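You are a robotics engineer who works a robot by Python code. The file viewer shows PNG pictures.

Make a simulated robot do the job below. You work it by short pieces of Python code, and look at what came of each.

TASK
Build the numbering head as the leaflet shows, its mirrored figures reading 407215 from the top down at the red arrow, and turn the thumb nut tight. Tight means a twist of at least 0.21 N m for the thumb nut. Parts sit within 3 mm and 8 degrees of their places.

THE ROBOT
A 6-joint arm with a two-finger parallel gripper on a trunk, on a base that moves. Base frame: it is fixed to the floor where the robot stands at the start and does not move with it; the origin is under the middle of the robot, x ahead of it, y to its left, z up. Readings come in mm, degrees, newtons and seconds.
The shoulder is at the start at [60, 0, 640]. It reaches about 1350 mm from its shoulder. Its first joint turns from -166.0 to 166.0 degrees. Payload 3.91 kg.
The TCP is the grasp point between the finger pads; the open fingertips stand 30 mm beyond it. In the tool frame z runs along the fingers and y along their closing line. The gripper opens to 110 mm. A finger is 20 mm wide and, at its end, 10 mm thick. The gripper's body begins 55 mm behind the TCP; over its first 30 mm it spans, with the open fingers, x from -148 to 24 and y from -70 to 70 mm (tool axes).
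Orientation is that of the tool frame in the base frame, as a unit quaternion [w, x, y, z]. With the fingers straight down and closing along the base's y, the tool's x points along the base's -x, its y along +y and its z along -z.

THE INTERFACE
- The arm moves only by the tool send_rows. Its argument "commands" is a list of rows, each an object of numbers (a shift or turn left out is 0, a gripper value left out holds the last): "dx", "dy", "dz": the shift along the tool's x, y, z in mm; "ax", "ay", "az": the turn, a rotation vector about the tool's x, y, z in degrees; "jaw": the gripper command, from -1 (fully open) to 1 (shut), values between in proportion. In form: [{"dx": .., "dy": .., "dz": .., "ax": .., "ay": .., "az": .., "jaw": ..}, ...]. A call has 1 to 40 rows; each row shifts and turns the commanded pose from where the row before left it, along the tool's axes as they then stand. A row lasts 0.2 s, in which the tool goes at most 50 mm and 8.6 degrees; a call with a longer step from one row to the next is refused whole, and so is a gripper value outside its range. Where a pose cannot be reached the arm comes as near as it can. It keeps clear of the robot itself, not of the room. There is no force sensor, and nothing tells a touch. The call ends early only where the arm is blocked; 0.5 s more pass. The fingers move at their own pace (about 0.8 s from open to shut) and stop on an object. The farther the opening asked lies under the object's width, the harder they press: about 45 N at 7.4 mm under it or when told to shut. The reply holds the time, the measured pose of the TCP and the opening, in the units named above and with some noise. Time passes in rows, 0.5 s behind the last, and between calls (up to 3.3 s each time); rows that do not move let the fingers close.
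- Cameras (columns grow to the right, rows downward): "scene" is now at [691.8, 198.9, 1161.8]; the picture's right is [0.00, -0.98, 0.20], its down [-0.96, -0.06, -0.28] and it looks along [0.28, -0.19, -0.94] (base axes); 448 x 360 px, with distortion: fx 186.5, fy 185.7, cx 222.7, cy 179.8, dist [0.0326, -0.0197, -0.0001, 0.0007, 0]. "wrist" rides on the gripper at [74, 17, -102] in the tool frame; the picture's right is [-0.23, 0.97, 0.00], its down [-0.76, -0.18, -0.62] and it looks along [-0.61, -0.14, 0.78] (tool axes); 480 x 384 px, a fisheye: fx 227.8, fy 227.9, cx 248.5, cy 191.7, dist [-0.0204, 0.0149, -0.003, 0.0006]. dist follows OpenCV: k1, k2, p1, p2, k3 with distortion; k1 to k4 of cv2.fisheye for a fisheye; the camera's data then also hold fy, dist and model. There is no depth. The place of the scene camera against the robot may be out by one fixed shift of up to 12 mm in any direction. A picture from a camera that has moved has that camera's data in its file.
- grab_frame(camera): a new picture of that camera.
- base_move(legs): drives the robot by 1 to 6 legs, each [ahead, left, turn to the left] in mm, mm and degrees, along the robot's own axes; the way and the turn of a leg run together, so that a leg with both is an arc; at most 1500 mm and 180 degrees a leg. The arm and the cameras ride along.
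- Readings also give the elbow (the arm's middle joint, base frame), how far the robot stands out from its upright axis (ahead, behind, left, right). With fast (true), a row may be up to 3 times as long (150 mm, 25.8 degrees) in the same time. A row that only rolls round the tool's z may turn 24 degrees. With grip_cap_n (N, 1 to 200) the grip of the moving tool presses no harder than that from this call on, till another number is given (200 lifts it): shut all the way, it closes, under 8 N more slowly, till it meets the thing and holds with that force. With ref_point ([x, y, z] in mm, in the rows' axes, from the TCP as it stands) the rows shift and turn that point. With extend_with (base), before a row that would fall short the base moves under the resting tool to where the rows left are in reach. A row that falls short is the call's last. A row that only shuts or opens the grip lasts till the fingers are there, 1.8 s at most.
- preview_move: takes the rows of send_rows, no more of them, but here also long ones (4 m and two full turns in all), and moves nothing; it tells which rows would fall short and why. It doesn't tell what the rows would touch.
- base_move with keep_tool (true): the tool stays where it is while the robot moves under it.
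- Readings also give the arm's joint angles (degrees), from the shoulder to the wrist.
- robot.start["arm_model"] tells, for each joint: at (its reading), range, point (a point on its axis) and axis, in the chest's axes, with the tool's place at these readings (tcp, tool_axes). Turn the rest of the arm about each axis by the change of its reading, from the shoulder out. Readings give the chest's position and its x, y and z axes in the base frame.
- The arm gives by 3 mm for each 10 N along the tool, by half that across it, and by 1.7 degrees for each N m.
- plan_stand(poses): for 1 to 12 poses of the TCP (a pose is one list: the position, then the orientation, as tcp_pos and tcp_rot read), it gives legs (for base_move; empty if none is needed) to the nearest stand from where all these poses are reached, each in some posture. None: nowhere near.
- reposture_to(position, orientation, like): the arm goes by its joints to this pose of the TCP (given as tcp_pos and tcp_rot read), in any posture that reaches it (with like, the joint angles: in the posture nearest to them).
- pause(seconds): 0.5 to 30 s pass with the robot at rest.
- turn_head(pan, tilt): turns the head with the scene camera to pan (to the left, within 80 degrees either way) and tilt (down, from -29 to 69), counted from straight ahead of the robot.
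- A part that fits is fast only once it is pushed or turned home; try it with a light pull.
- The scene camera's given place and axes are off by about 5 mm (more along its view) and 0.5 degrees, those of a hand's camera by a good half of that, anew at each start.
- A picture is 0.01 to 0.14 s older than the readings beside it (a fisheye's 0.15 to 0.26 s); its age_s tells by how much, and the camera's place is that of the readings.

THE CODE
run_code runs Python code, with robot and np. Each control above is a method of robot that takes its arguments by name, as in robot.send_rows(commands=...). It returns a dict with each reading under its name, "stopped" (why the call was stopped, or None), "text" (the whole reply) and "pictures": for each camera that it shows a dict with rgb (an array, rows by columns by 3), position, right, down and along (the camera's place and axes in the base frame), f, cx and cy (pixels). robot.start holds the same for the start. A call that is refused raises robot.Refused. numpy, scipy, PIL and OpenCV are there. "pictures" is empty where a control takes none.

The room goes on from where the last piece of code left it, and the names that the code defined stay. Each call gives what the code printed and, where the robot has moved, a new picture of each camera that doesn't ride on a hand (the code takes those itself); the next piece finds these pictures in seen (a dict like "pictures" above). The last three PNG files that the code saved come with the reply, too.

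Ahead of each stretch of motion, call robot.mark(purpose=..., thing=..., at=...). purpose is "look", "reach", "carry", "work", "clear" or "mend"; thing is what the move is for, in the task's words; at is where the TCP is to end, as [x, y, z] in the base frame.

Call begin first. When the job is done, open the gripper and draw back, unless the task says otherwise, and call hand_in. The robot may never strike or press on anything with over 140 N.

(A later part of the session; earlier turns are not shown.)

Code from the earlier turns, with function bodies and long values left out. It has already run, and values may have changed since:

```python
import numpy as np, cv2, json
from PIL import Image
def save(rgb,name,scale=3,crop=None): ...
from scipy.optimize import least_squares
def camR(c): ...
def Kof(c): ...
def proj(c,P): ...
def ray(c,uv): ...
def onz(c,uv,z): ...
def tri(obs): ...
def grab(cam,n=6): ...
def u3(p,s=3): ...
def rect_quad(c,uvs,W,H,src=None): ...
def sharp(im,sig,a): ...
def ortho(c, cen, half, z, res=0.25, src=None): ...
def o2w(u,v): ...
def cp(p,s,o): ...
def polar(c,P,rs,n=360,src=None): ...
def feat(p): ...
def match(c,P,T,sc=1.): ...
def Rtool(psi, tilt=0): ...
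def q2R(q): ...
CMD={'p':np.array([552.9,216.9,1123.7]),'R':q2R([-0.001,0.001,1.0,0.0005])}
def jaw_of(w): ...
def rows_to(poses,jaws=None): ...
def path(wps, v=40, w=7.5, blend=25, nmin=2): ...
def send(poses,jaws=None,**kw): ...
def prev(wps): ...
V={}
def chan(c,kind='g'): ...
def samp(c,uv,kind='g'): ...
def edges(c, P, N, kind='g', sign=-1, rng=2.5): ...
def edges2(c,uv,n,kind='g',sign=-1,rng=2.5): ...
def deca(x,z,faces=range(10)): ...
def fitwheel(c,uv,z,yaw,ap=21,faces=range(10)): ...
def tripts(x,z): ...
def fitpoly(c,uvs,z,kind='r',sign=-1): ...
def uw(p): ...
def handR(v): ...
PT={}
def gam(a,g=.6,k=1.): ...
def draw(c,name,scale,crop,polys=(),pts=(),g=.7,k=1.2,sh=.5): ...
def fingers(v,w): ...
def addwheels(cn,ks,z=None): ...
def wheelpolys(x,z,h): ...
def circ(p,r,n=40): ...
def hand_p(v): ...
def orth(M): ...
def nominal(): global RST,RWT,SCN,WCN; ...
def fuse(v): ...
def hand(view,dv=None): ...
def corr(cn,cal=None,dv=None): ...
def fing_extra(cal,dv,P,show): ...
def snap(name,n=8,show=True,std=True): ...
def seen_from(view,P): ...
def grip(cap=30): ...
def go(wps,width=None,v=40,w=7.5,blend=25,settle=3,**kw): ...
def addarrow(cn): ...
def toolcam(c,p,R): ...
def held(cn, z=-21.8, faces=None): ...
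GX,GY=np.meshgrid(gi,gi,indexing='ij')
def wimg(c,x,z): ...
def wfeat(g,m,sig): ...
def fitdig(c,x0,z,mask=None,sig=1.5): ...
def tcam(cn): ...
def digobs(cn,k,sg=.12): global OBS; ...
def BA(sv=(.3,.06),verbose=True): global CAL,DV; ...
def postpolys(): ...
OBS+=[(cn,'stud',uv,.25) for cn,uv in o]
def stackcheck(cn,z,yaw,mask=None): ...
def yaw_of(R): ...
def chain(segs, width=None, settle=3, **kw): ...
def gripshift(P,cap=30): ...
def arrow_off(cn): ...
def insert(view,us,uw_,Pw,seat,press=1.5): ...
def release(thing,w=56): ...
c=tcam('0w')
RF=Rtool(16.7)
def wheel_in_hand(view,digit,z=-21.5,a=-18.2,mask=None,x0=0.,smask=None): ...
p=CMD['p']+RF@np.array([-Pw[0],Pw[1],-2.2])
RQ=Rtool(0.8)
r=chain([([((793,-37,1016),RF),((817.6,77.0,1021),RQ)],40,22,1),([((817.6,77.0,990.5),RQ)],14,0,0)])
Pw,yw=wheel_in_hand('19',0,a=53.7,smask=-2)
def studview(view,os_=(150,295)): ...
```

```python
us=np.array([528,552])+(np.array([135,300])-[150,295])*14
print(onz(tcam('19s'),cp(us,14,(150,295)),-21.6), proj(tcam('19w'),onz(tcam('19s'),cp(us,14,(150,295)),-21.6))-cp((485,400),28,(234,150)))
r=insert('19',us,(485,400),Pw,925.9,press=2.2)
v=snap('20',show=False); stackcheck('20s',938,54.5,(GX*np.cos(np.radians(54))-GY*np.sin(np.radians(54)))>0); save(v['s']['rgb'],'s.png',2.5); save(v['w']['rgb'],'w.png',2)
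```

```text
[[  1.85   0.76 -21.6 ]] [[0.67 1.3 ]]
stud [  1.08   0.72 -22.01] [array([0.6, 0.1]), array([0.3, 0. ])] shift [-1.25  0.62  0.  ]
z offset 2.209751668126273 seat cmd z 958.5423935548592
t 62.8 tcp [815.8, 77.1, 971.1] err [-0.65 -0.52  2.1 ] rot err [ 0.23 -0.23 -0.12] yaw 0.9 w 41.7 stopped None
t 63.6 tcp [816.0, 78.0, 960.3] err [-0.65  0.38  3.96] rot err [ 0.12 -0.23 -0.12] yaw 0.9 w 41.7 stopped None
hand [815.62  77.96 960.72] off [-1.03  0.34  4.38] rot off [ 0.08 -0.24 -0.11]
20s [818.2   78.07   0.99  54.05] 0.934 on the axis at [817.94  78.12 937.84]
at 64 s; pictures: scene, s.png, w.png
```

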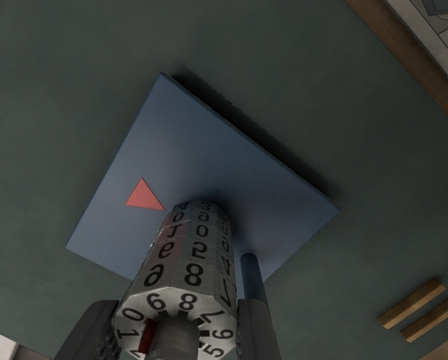

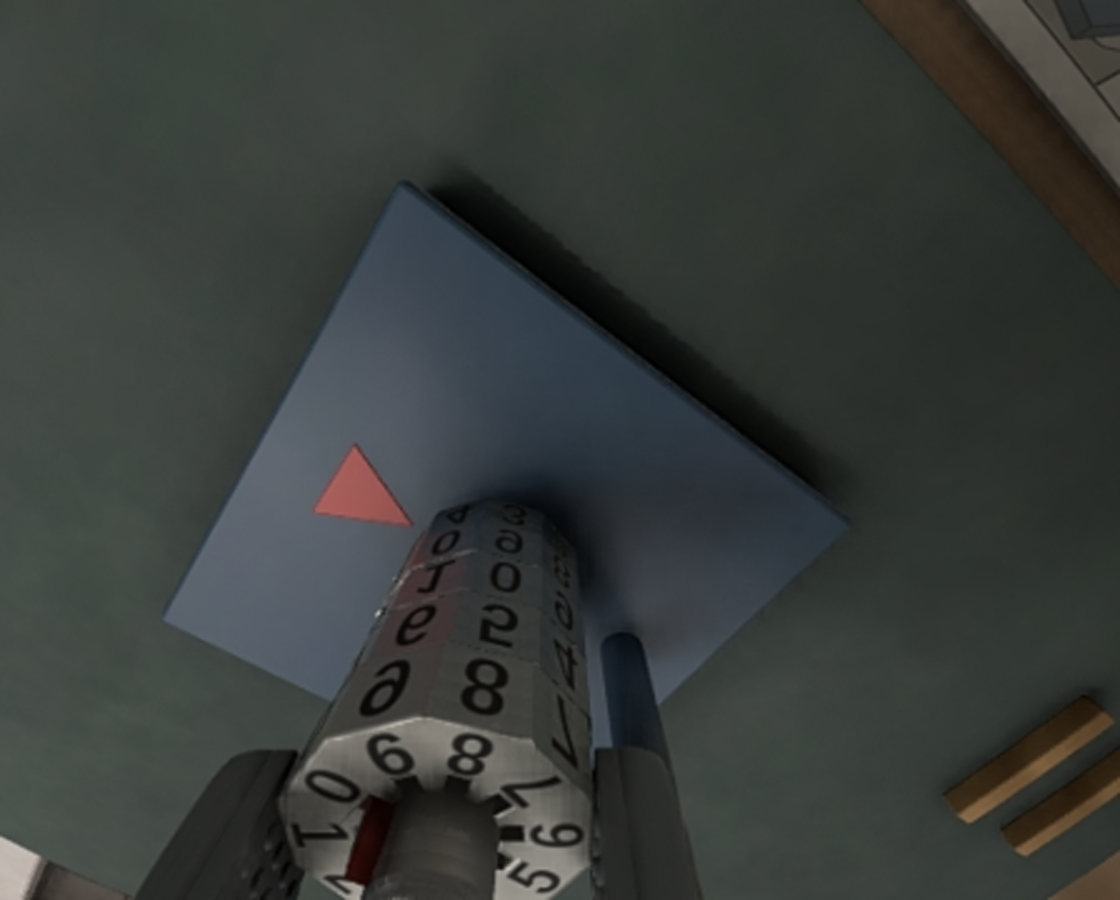

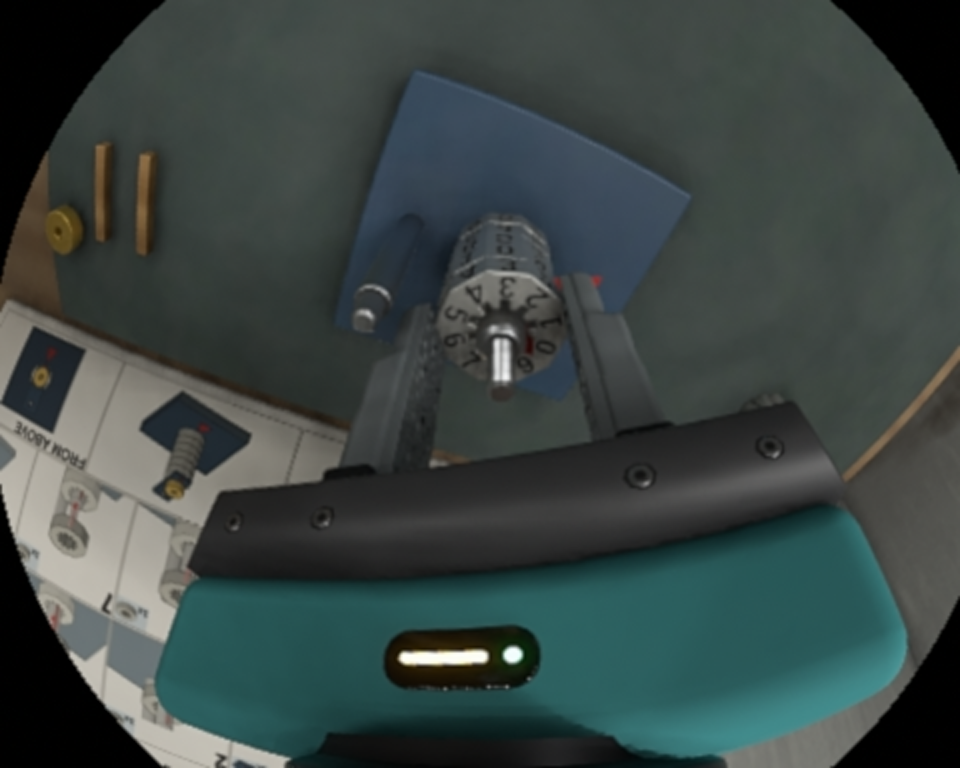

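```python
r=release('fifth wheel (0)'); assert r['width']>52
robot.mark(purpose='reach',thing='sixth wheel (4)',at=[966.4,230.1,895.5])
RD=Rtool(79.1)
r=chain([([((818,78,1020),Rtool(2)),((880,140,1015),Rtool(38)),((965,229,945),Rtool(78)),((967.2,230.5,893.8),RD)],40,20,0)],settle=2)
v=snap('21'); Pw,yw=wheel_in_hand('21',4,a=17.8)
```

```text
t 64.6 tcp [816.3, 78.1, 957.9] err [-0.35  0.48  0.56] rot err [ 0.12 -0.11 -0.12] yaw 0.9 w 55.6 stopped None
t 68.0 tcp [965.5, 232.7, 896.3] err [-1.7  2.2  2.5] rot err [0.03 0.32 0.13] yaw 79.0 w 55.6 stopped None
hand [965.65 232.24 896.3 ] off [-1.55  1.74  2.5 ] rot off [-0.06  0.34  0.17]
wheel in hand (to head, tool y, up) [ -3.85  -0.69 -23.76] [array([0.1, 0. ]), array([ 0.1, -0. ])] figure at [(17.84, 0.967), (17.92, 0.94)]
at 68 s; pictures: scene, s.png, w.png
```

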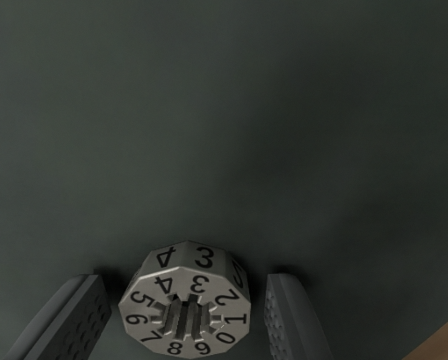

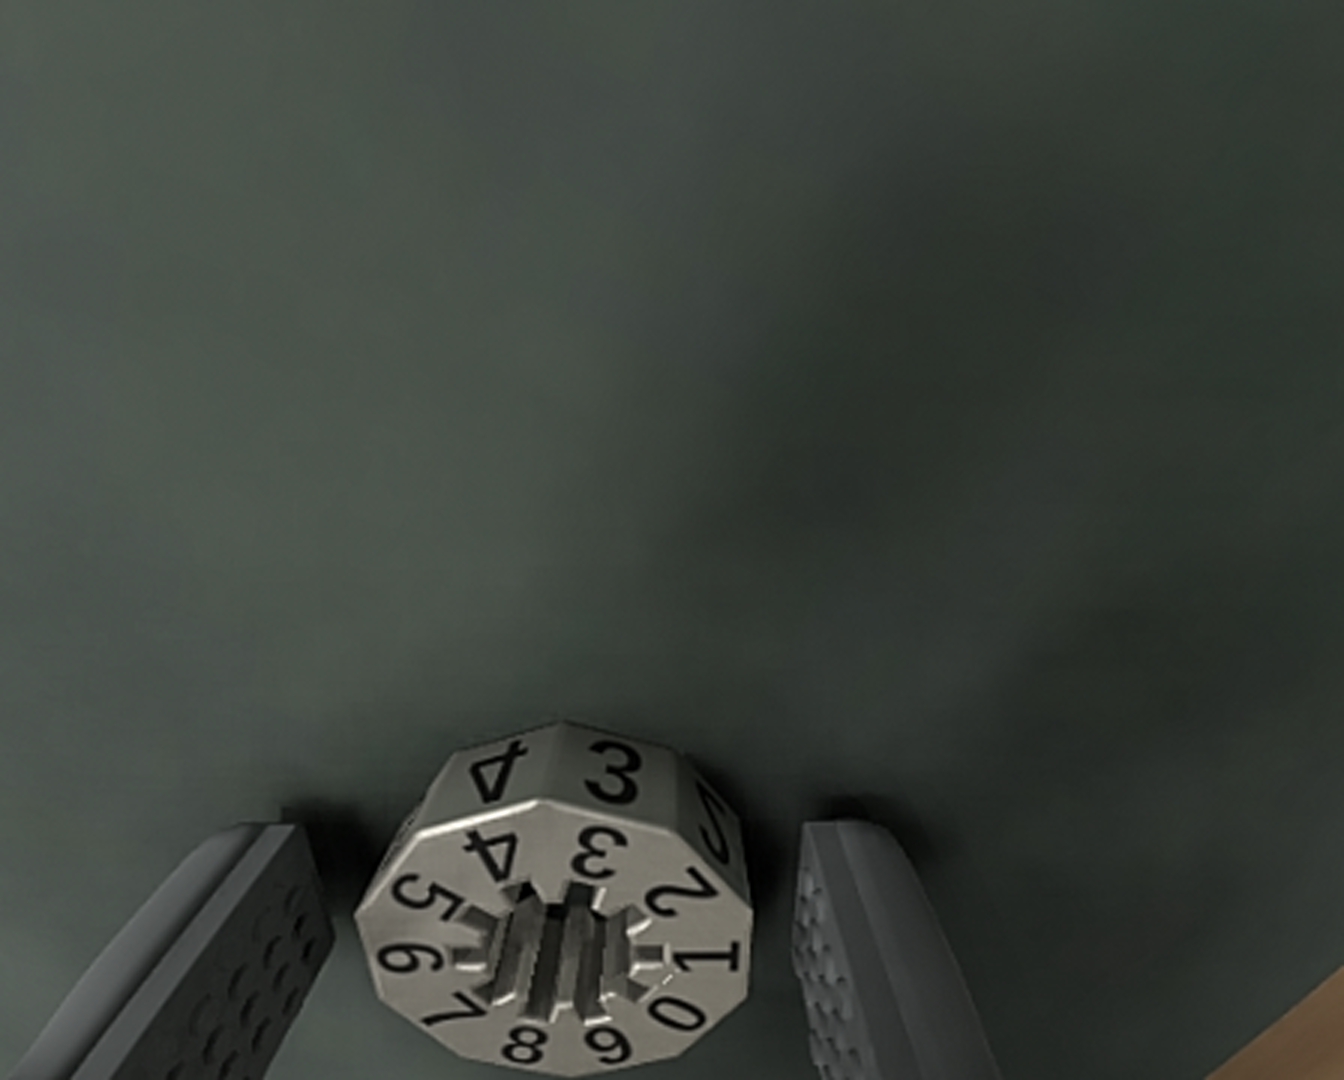

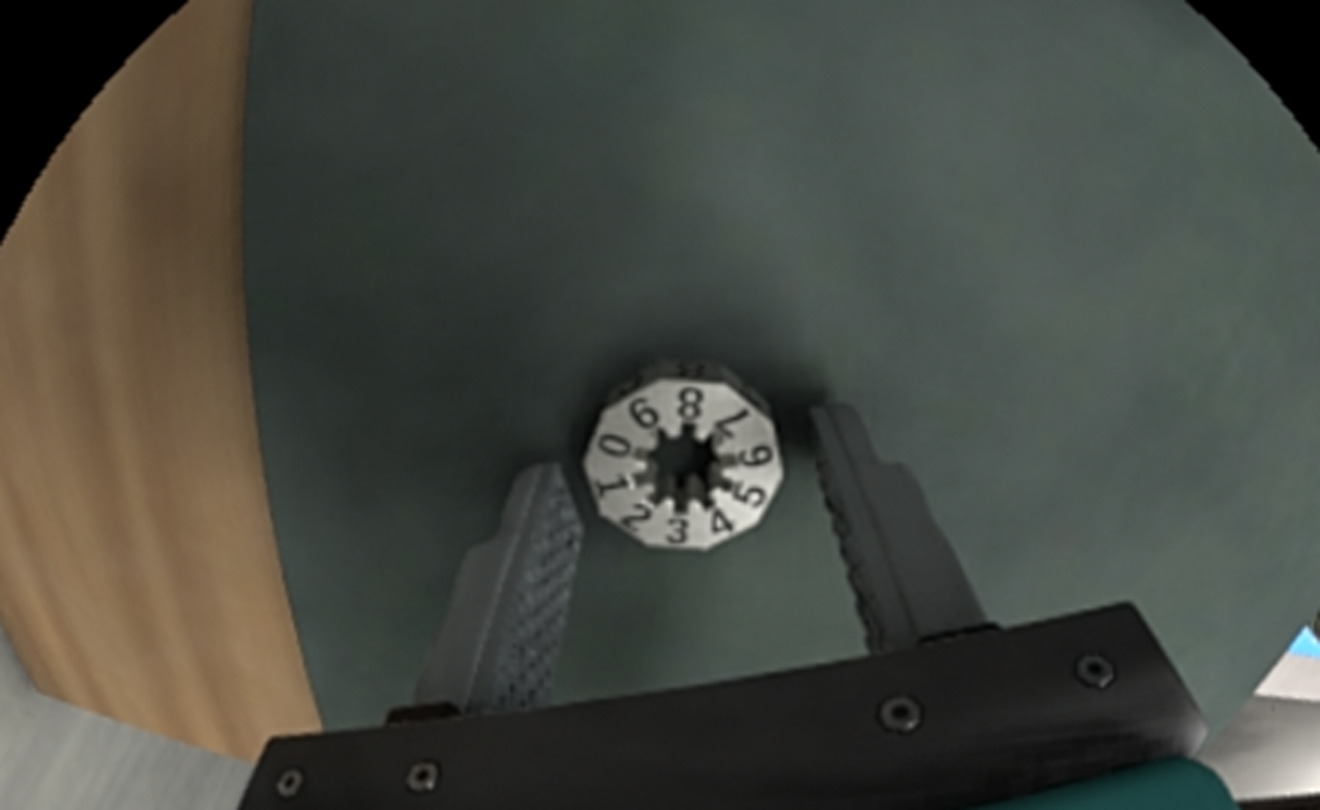

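```python
p=CMD['p']+RD@np.array([1.3,-0.5,0.8])
r=send([(p,RD),(p,RD)],[None,1.],grip_cap_n=30); assert 40.5<r['width']<43
v=snap('22',n=4,show=False); Pw,yw=wheel_in_hand('22',4,a=17.8)
robot.mark(purpose='carry',thing='sixth wheel (4)',at=[817.5,77.4,971])
RS=Rtool(36.6); tp=np.array([818.3,77.3,0])-RS@np.array([-Pw[0],Pw[1],0])
r=chain([([(CMD['p']+[0,0,30],RD),((878,138,1018),Rtool(50)),(tp+[0,0,1020],RS)],40,25,1),([(tp+[0,0,989],RS)],14,0,0)])
v=snap('23',show=False); Pw,yw=wheel_in_hand('23',4,a=17.8,smask=-8)
studview('23',(140,300)); print(arrow_off('23s')); save(v['s']['rgb'],'s.png',2.5)
```

```text
t 69.5 tcp [966.9, 230.8, 896.4] err [-0.55  1.67  3.4 ] rot err [-0.09 -0.07  0.22] yaw 78.9 w 41.9 stopped None
hand [966.26 230.45 895.73] off [-1.18  1.32  2.73] rot off [-0.15  0.01  0.21]
wheel in hand (to head, tool y, up) [ -0.59  -0.   -22.17] [array([0.2, 0. ]), array([ 0.1, -0. ])] figure at [(17.74, 0.962), (18.0, 0.925)]
t 73.5 tcp [817.4, 77.6, 988.9] err [-1.37 -0.05 -0.1 ] rot err [-0.07 -0.14 -0.38] yaw 37.0 w 41.9 stopped None
hand [817.71  77.21 989.6 ] off [-1.06 -0.44  0.6 ] rot off [-0.2  -0.13 -0.27]
wheel in hand (to head, tool y, up) [ -0.54  -0.02 -22.21] [array([0.2, 0. ]), array([0.1, 0. ])] figure at [(17.65, 0.962), (18.0, 0.915)]
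[ 0.38  0.44 -0.  ]
at 74 s; pictures: scene, a.png, s.png
```

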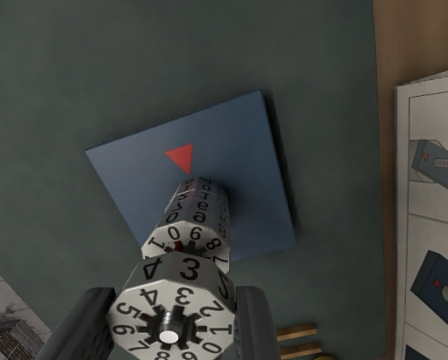

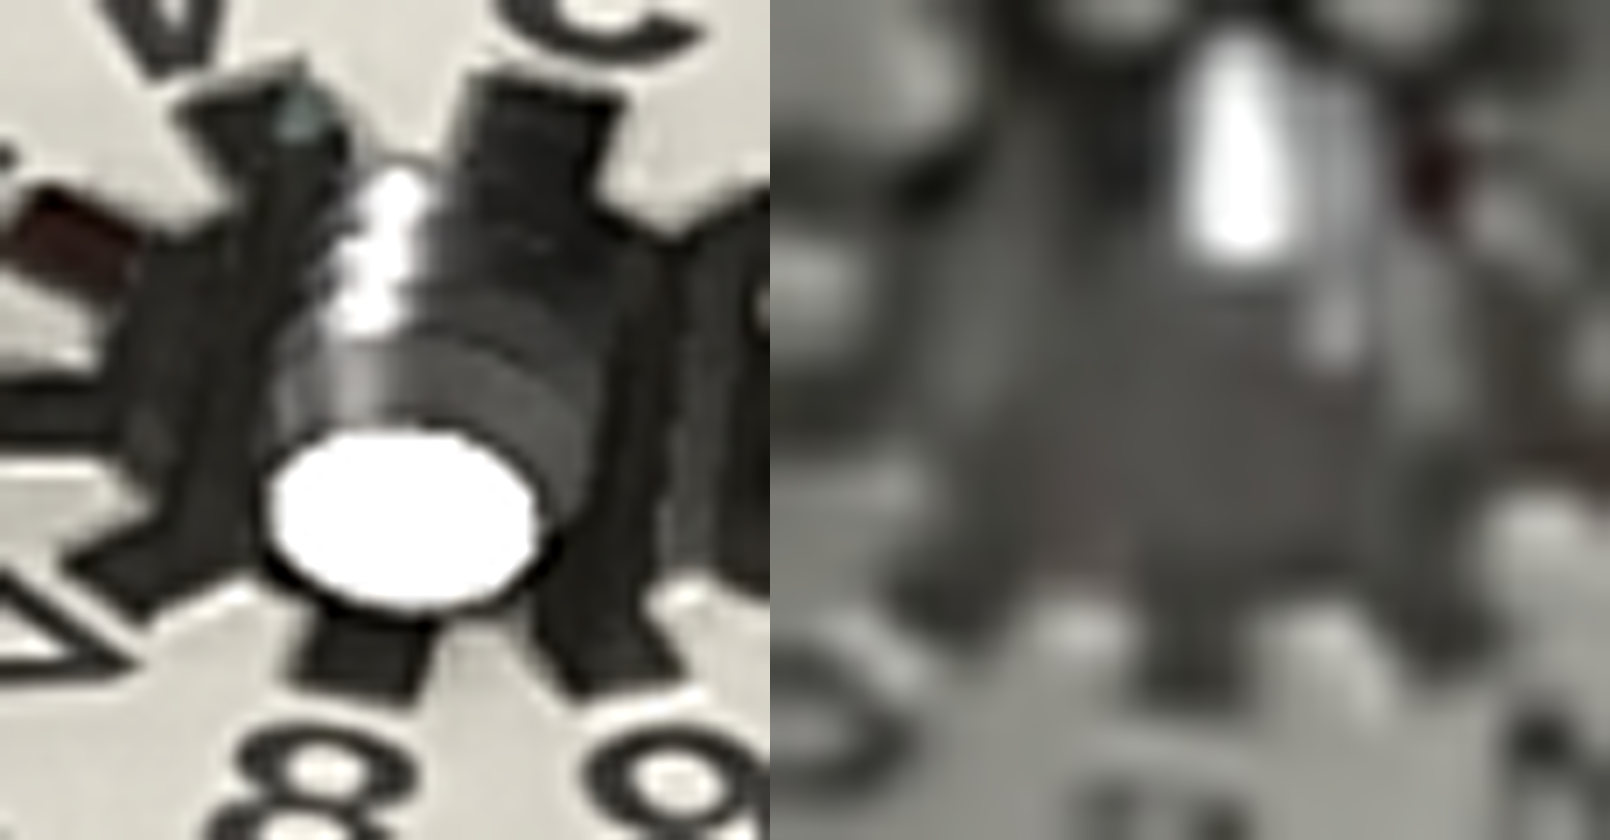

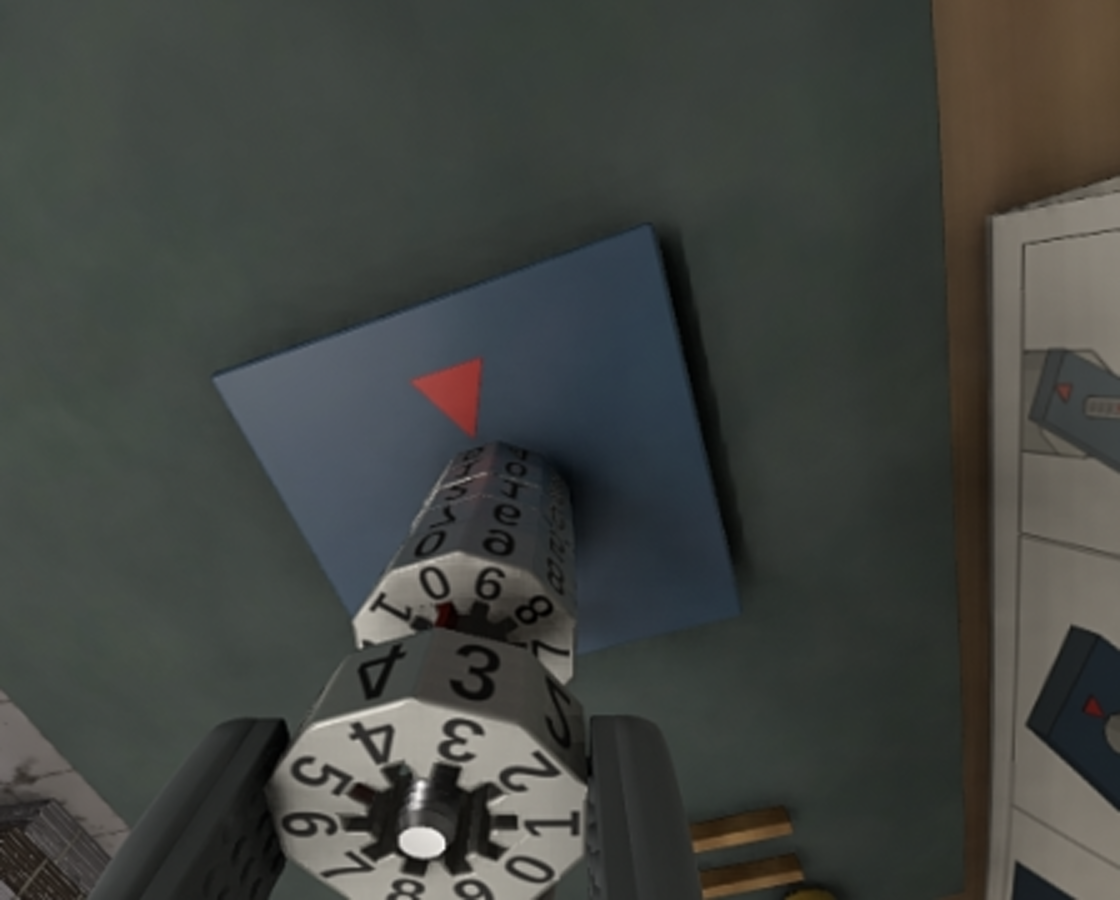

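```python
us=np.array([403,518])+(np.array([140,300])-[150,295])*14
Q=onz(tcam('23s'),cp(us,14,(150,295)),-19.2); print(Q, proj(tcam('23w'),Q)-cp((455,403),28,(234,150)))
r=insert('23',us,(455,403),Pw,938.0,press=2.5)
v=snap('24'); wheel_in_hand('24',4,a=17.8,smask=-3,mask=(np.abs(GY)>6))
```

```text
[[  0.9    0.21 -19.2 ]] [[0.62 2.14]]
stud [ -0.31   0.3  -19.87] [array([0.7, 0.1]), array([0.3, 0. ])] shift [0.  0.4 0. ]
z offset 1.5688475601600658 seat cmd z 970.6371439204098
t 74.8 tcp [817.4, 76.5, 971.7] err [-1.48 -1.55  2.7 ] rot err [-0.04 -0.25 -0.38] yaw 37.0 w 41.9 stopped None
t 75.7 tcp [817.7, 76.4, 971.7] err [-1.38 -1.65  3.56] rot err [-0.15 -0.29 -0.38] yaw 37.0 w 41.9 stopped None
hand [818.48  76.84 971.92] off [-0.59 -1.21  3.79] rot off [-0.26 -0.18 -0.29]
wheel in hand (to head, tool y, up) [ -0.53   0.   -22.2 ] [array([0.1, 0. ]), array([0.1, 0. ])] figure at [(17.66, 0.956), (18.06, 0.834)]
at 76 s; pictures: scene, s.png, w.png
```

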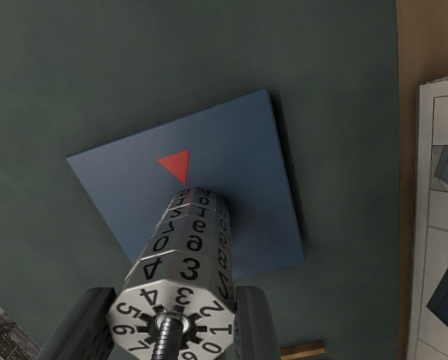

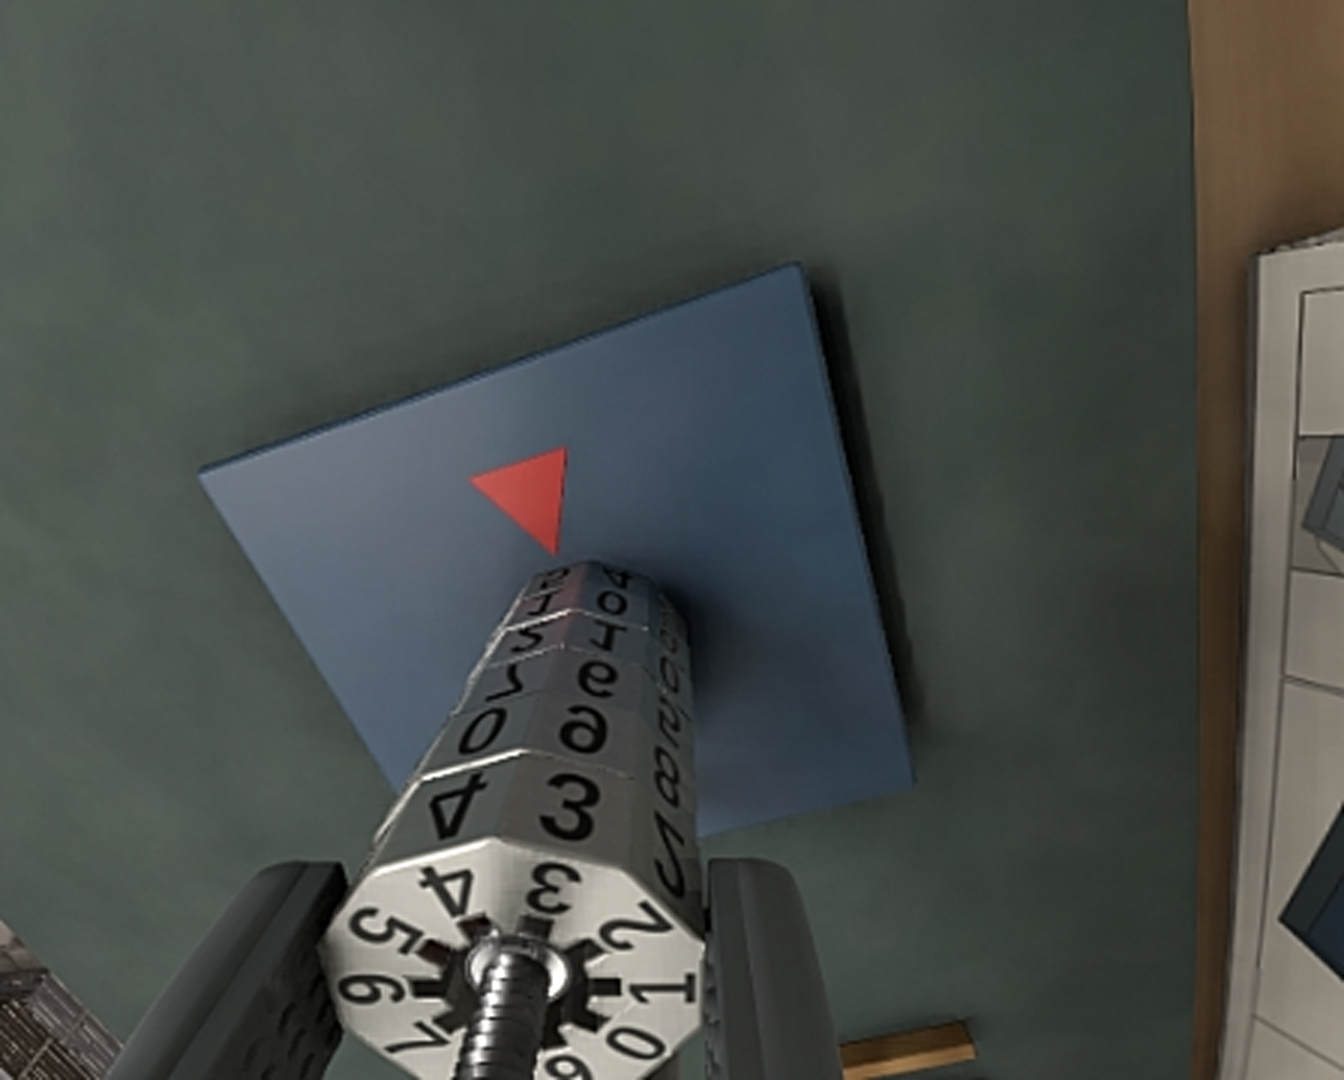

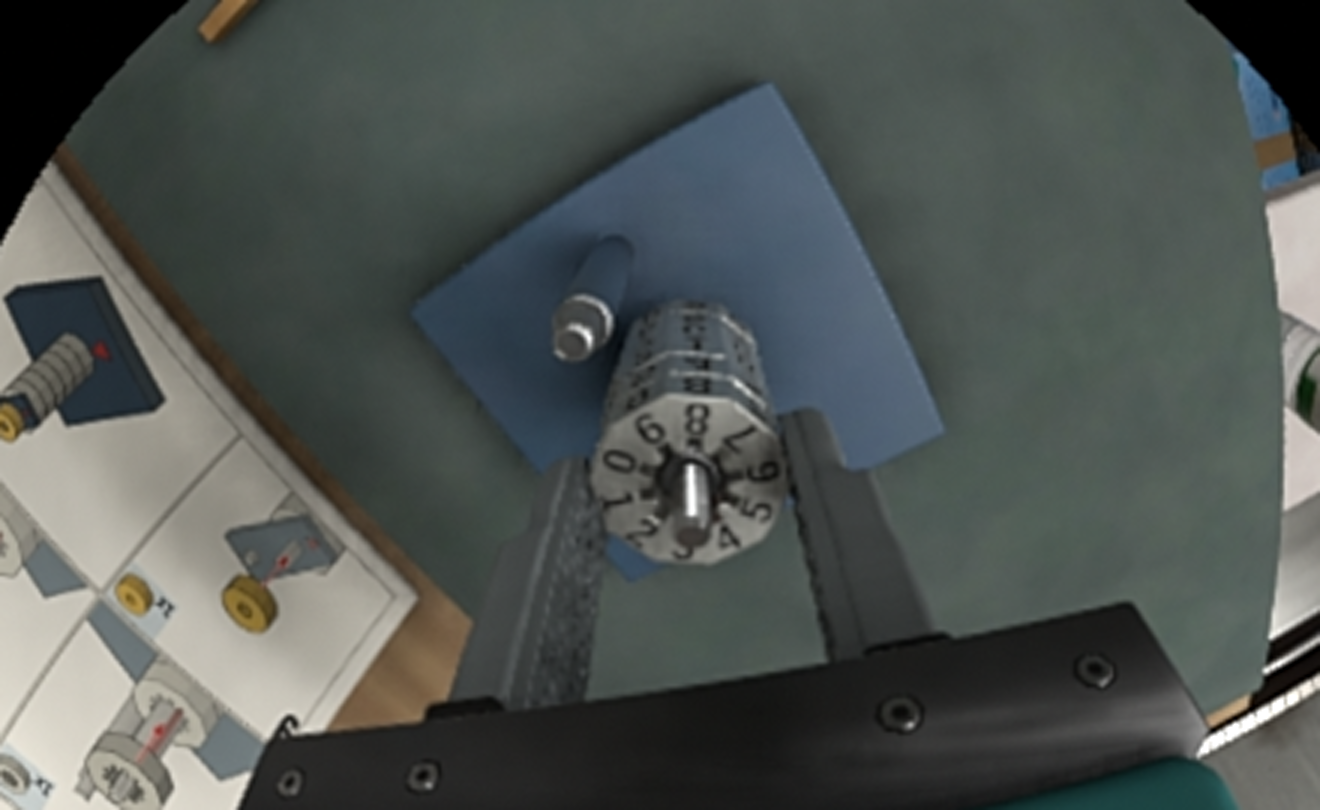

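```python
print(tri([(corr('19s'),u3((1024,1052)))]+[(corr(o[0]),o[2]) for o in OBS if o[1]=='h2']))
r=release('sixth wheel (4)'); assert r['width']>52
robot.mark(purpose='reach',thing='top plate',at=[604,-70,893])
RT=Rtool(117)
ps=path([((818,77,1020),Rtool(38)),((720,12,1005),Rtool(78)),((604.5,-69.5,918),RT)],40,7.5,20); ps+=[ps[-1]]*4
r=send(ps,[None]*8+[jaw_of(46)]*(len(ps)-8))
v=snap('25')
```

```text
(array([613.82, -89.68, 866.58]), [array([-0.6, -0.4]), array([ 0.2, -0.2]), array([0.5, 0.2]), array([ 0.1, -0.1])])
t 76.8 tcp [817.9, 77.0, 971.6] err [-1.18 -1.05  2.46] rot err [-0.07 -0.14 -0.38] yaw 37.0 w 55.8 stopped None
t 80.5 tcp [604.7, -67.6, 919.3] err [0.2 1.9 1.3] rot err [ 0.1  -0.06  0.18] yaw 116.8 w 45.9 stopped None
hand [603.97 -68.53 918.84] off [-0.53  0.97  0.84] rot off [-0.02 -0.08  0.15]
at 81 s; pictures: scene, s.png, w.png
```

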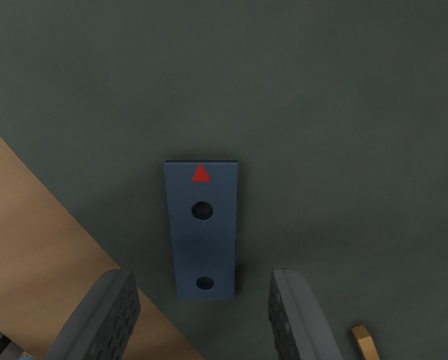

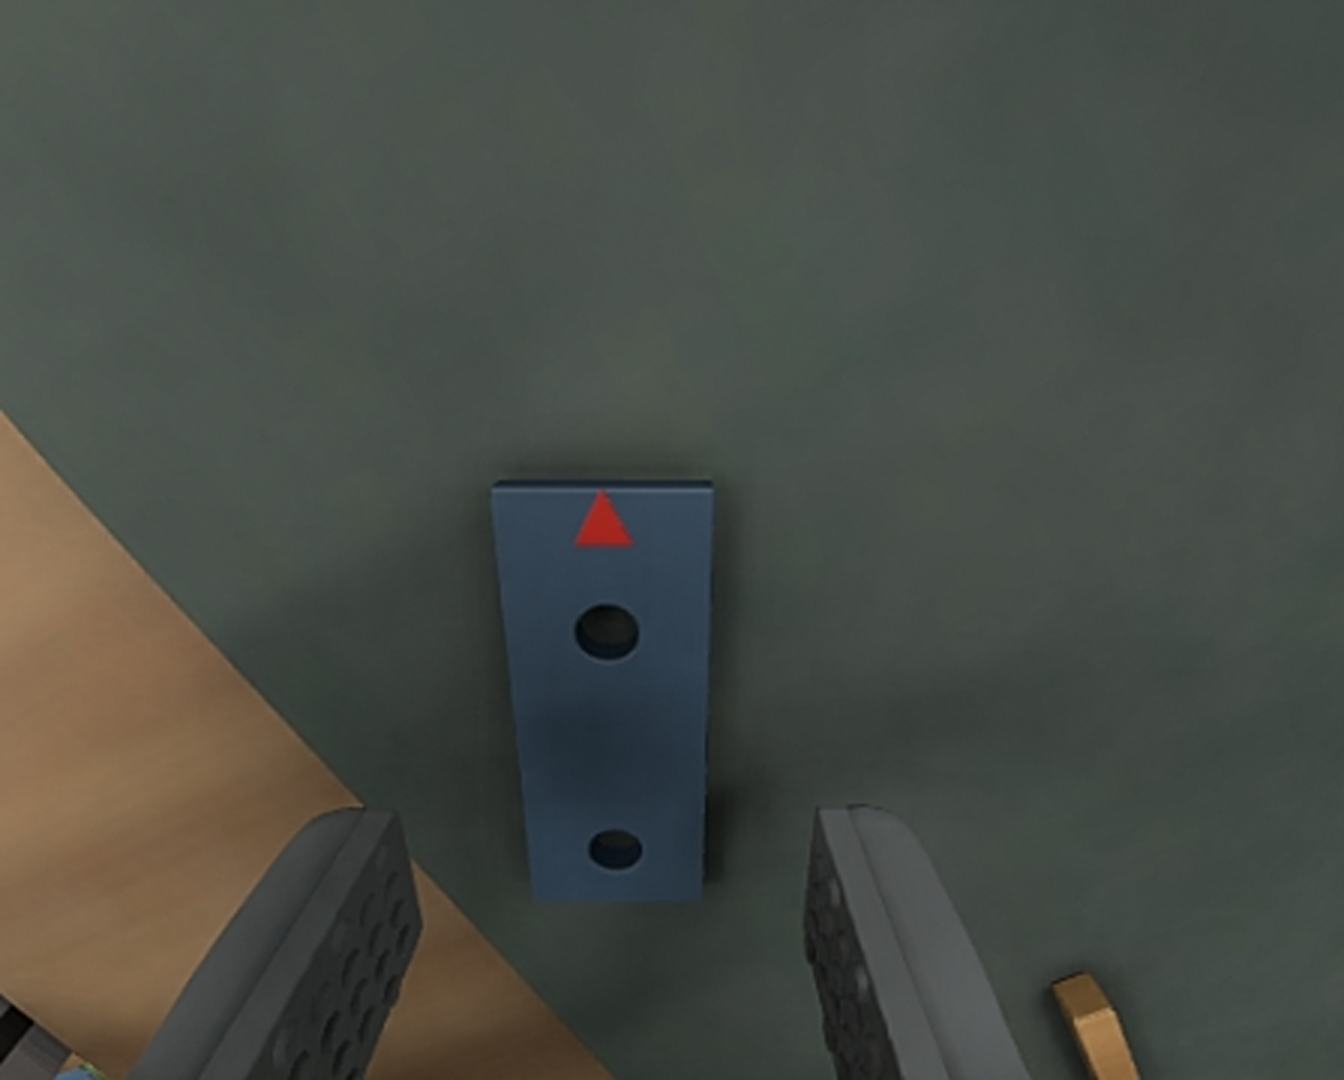

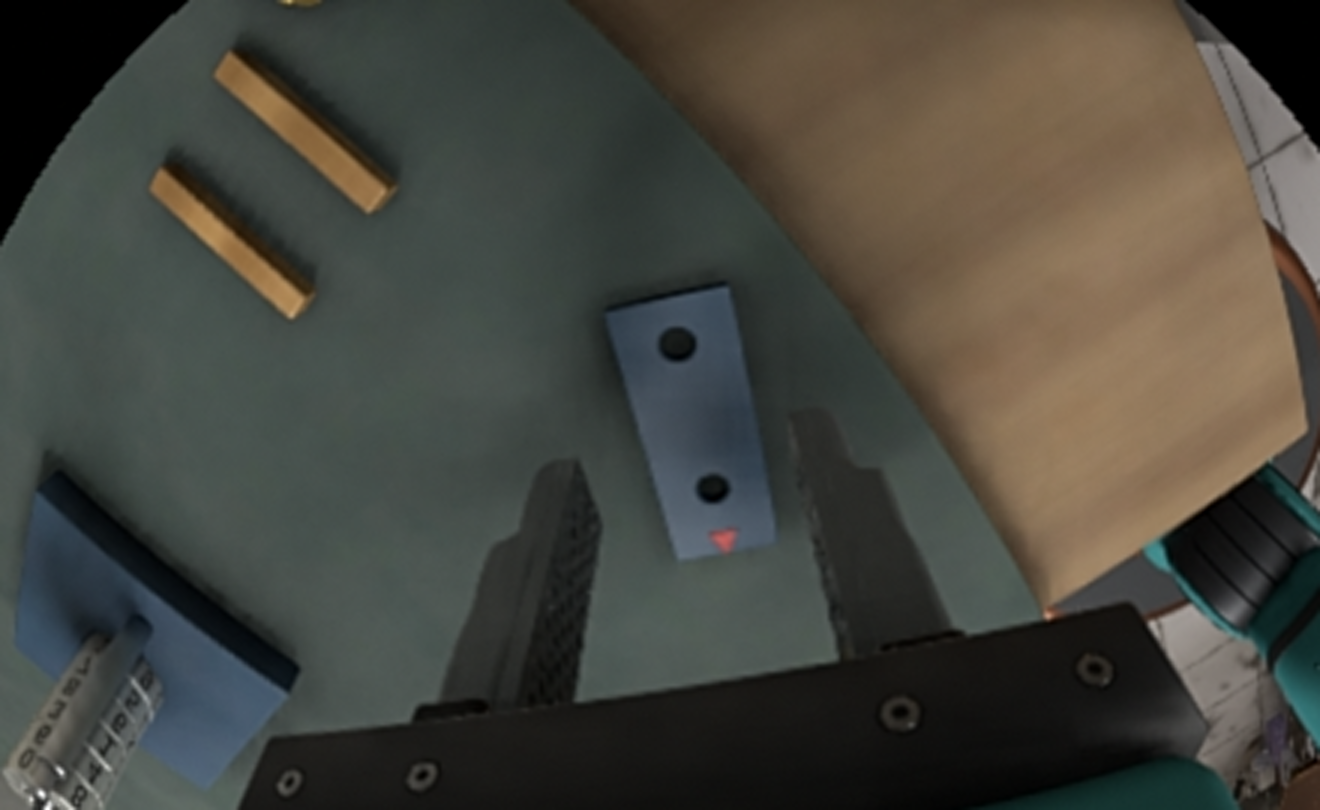

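```python
def fitcirc(c,uv,z,r,kind='g',sign=1,angs=None,rngs=(2.5,1.5,1.2)):
    x=np.r_[onz(c,uv,z)[0][:2],r]; a=np.radians(np.arange(0,360,10) if angs is None else angs); N=np.c_[np.cos(a),np.sin(a),0*a]
    g=lambda x:np.array([x[0],x[1],z])+x[2]*N
    for rng in rngs:
        e,n,st=edges(c,g(x),N,kind,sign,rng); w=(st>0.25*np.median(st))*1.
        f=lambda x:((proj(c,g(x))-e)*n).sum(1)*w
        x=least_squares(f,x,loss='soft_l1',f_scale=.2).x
    return x,round(float(np.std(f(x))),2),proj(c,[x[0],x[1],z])[0]
def holes(view,z,us,uw_):
    out=[]
    for a,b in zip(us,uw_):
        o=[]
        for cam,uv in (('s',a),('w',b)):
            c=tcam(view+cam); x,e,p=fitcirc(c,uv,z,4.6); o.append((c,p)); print('  ',cam,x,e)
        P,e=tri(o); print('hole',P,e); out.append(P)
    d=out[0]-out[1]; print('spacing',np.linalg.norm(d),'angle',np.degrees(np.arctan2(d[1],d[0])),'mid',(out[0]+out[1])/2); return out
H=holes('25',-51,[u3((607,632)),u3((615,849))],[uw((712,488)),uw((677,344))])
c=tcam('25s'); print(onz(c,[u3(p) for p in((492,490),(713,490),(702,901),(533,901))],H[0][2]))
z=H[0][2]; m=(H[0]+H[1])/2
box=lambda z:np.array([[m[0]+41,m[1]+15,z],[m[0]+41,m[1]-15,z],[m[0]-33,m[1]-15,z],[m[0]-33,m[1]+15,z],[m[0]+41,m[1]+15,z]])
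draw(c,'a.png',6,(150,150,260,310),[box(z),box(z-6),circ(H[0],4.5),circ(H[0]-[0,0,6],4.5),circ(H[1],4.5),circ(H[1]-[0,0,6],4.5)],k=2)
```

```text
s [19.92  1.94  4.56] 0.09
   w [18.66  1.81  4.42] 0.09
hole [ 19.31   1.89 -52.01] [array([0.4, 0.1]), array([ 0.2, -0. ])]
   s [-21.43   2.16   4.46] 0.07
   w [-22.92   2.18   4.45] 0.06
hole [-22.58   2.18 -51.98] [array([0.2, 0. ]), array([ 0.1, -0. ])]
spacing 41.89223964396162 angle -0.40018262766968693 mid [ -1.63   2.04 -51.99]
[[ 40.8   16.27 -52.01]
 [ 40.73 -12.82 -52.01]
 [-34.78 -12.71 -52.01]
 [-34.52  17.17 -52.01]]
at 81 s; pictures: a.png
```

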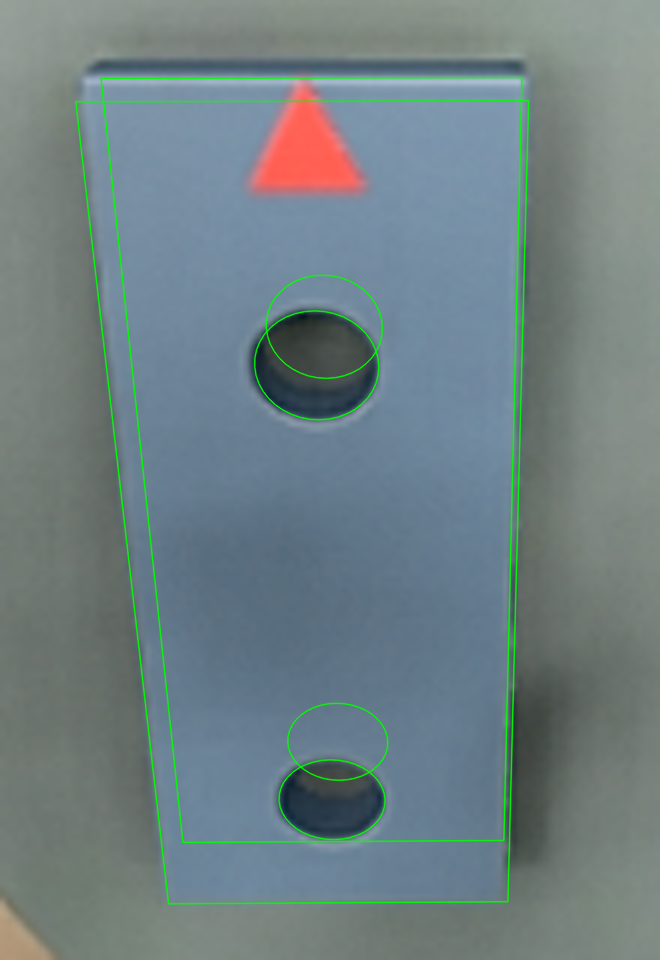

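```python
RT=Rtool(116.6)
p=CMD['p']+RT@np.array([0.8,1.8,26.2])
r=go([(p+[0,0,8],RT),(p,RT)],v=12,blend=0,settle=2)
v=snap('26',show=False)
def holes_auto(view,H0):
    return holes(view,H0[0][2],[proj(tcam(view+'s'),h)[0] for h in H0],[proj(tcam(view+'w'),h)[0] for h in H0])
draw(corr('26s'),'s.png',4,(90,180,310,360),k=2); draw(corr('26w'),'w.png',6,(190,90,310,240),k=1.6)
d=v['hR'].T@(V['25']['hp']-v['hp']); H0=[h+[-d[0],d[1],-d[2]] for h in H]; print(H0)
```

```text
t 81.8 tcp [604.4, -72.5, 893.5] err [ 1.15 -1.48  1.7 ] rot err [-0.02 -0.26 -0.22] yaw 116.8 w 45.9 stopped None
hand [603.48 -72.4  892.87] off [ 0.24 -1.37  1.07] rot off [-0.07 -0.15 -0.29]
[array([ 22.61,  -0.26, -26.04]), array([-19.28,   0.03, -26.01])]
at 82 s; pictures: scene, s.png, w.png
```

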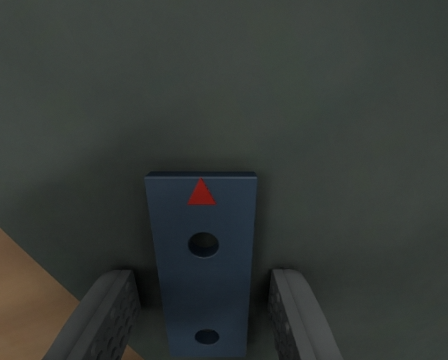

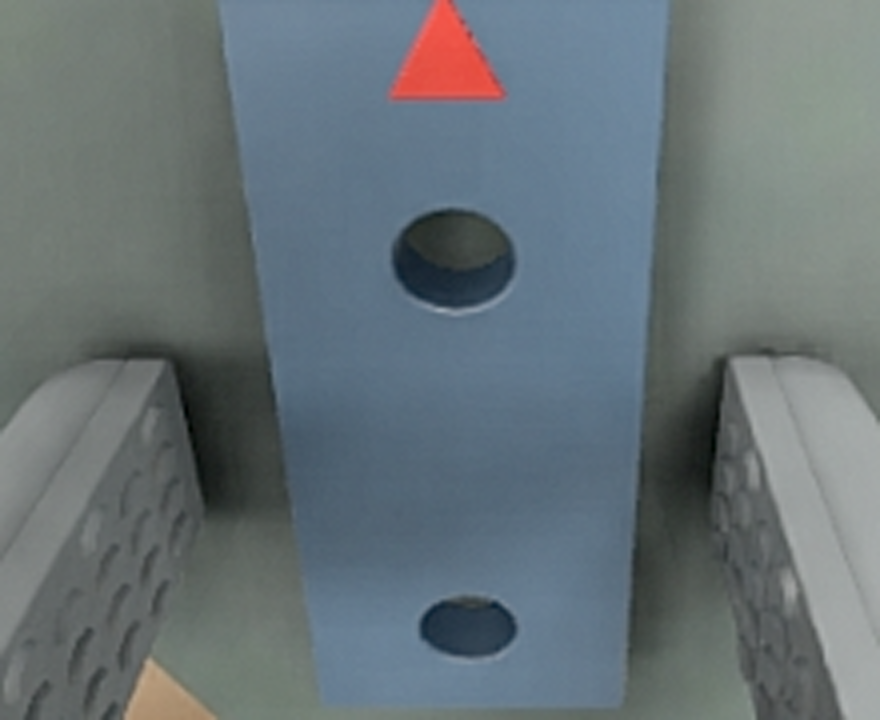

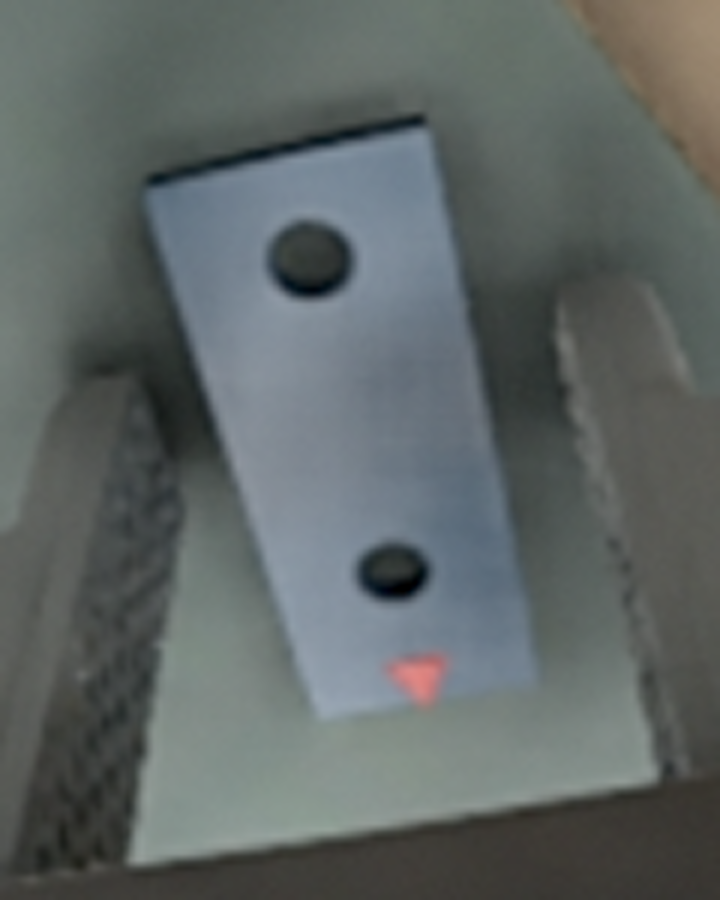

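```python
r=grip(); assert 27<r['width']<31.5
v=snap('27',n=6,show=False); H=holes_auto('27',H0)
robot.mark(purpose='carry',thing='top plate',at=[804.6,58.9,981])
d=H[0]-H[1]; ang=np.degrees(np.arctan2(d[1],d[0])); RU=Rtool(54.6-ang-0.2)
tp=np.array([817.75,77.3,0])-RU@np.array([-H[0][0],H[0][1],0])+[0.7,0.2,0]
r=chain([([(CMD['p']+[0,0,35],RT),((735,5,1020),Rtool(72)),(tp+[0,0,1022],RU)],40,25,0),([(tp+[0,0,1006],RU)],10,0,0)],settle=4)
v=snap('28'); H=holes_auto('28',H)
def stud_in_hand(view):
    v=V[view]; off=arrow_off(view+'s'); F=v['hR']@np.diag([-1.,1,-1])
    S=F.T@(np.array([817.75,77.3,970.7])+off-v['hp']); Pn=F.T@(np.array([793.46,43.1,958])+off-v['hp']); print('arrow off',off,'stud',S,'pin',Pn); return S,Pn
S,Pn=stud_in_hand('28')
```

```text
t 83.0 tcp [604.6, -72.2, 893.2] err [ 1.35 -1.18  1.4 ] rot err [-0.16 -0.04 -0.31] yaw 116.9 w 29.2 stopped None
hand [603.52 -72.53 892.83] off [ 0.27 -1.5   1.03] rot off [-0.18 -0.01 -0.24]
   s [21.81  0.23  4.61] 0.17
   w [21.64 -0.03  4.44] 0.12
hole [ 21.72   0.1  -26.12] [array([0.5, 0.1]), array([ 0.2, -0. ])]
   s [-20.09   0.21   4.48] 0.19
   w [-20.21   0.04   4.56] 0.14
hole [-20.19   0.12 -26.09] [array([0.2, 0. ]), array([ 0.1, -0. ])]
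spacing 41.91084099036321 angle -0.029642010124129054 mid [  0.77   0.11 -26.1 ]
t 86.7 tcp [805.8, 58.8, 1007.9] err [-0.1  -0.97  1.9 ] rot err [ 0.2   0.1  -0.34] yaw 54.8 w 29.2 stopped None
hand [ 805.33   59.27 1007.57] off [-0.56 -0.5   1.57] rot off [ 0.21  0.14 -0.3 ]
   s [21.88  0.17  4.74] 0.21
   w [21.42  0.33  4.62] 0.06
hole [ 21.62   0.28 -26.4 ] [array([-0.1, -0. ]), array([-0., -0.])]
   s [-20.39   0.17   4.64] 0.28
   w [-20.55   0.33   4.85] 0.22
hole [-20.53   0.26 -26.2 ] [array([-0.2, -0. ]), array([-0.1,  0. ])]
spacing 42.14908850022241 angle 0.03372786957900842 mid [  0.55   0.27 -26.3 ]
arrow off [ 0.    0.12 -0.  ] stud [ 22.08   0.48 -36.81] pin [-19.84   0.61 -49.61]
at 87 s; pictures: scene, s.png, w.png
```

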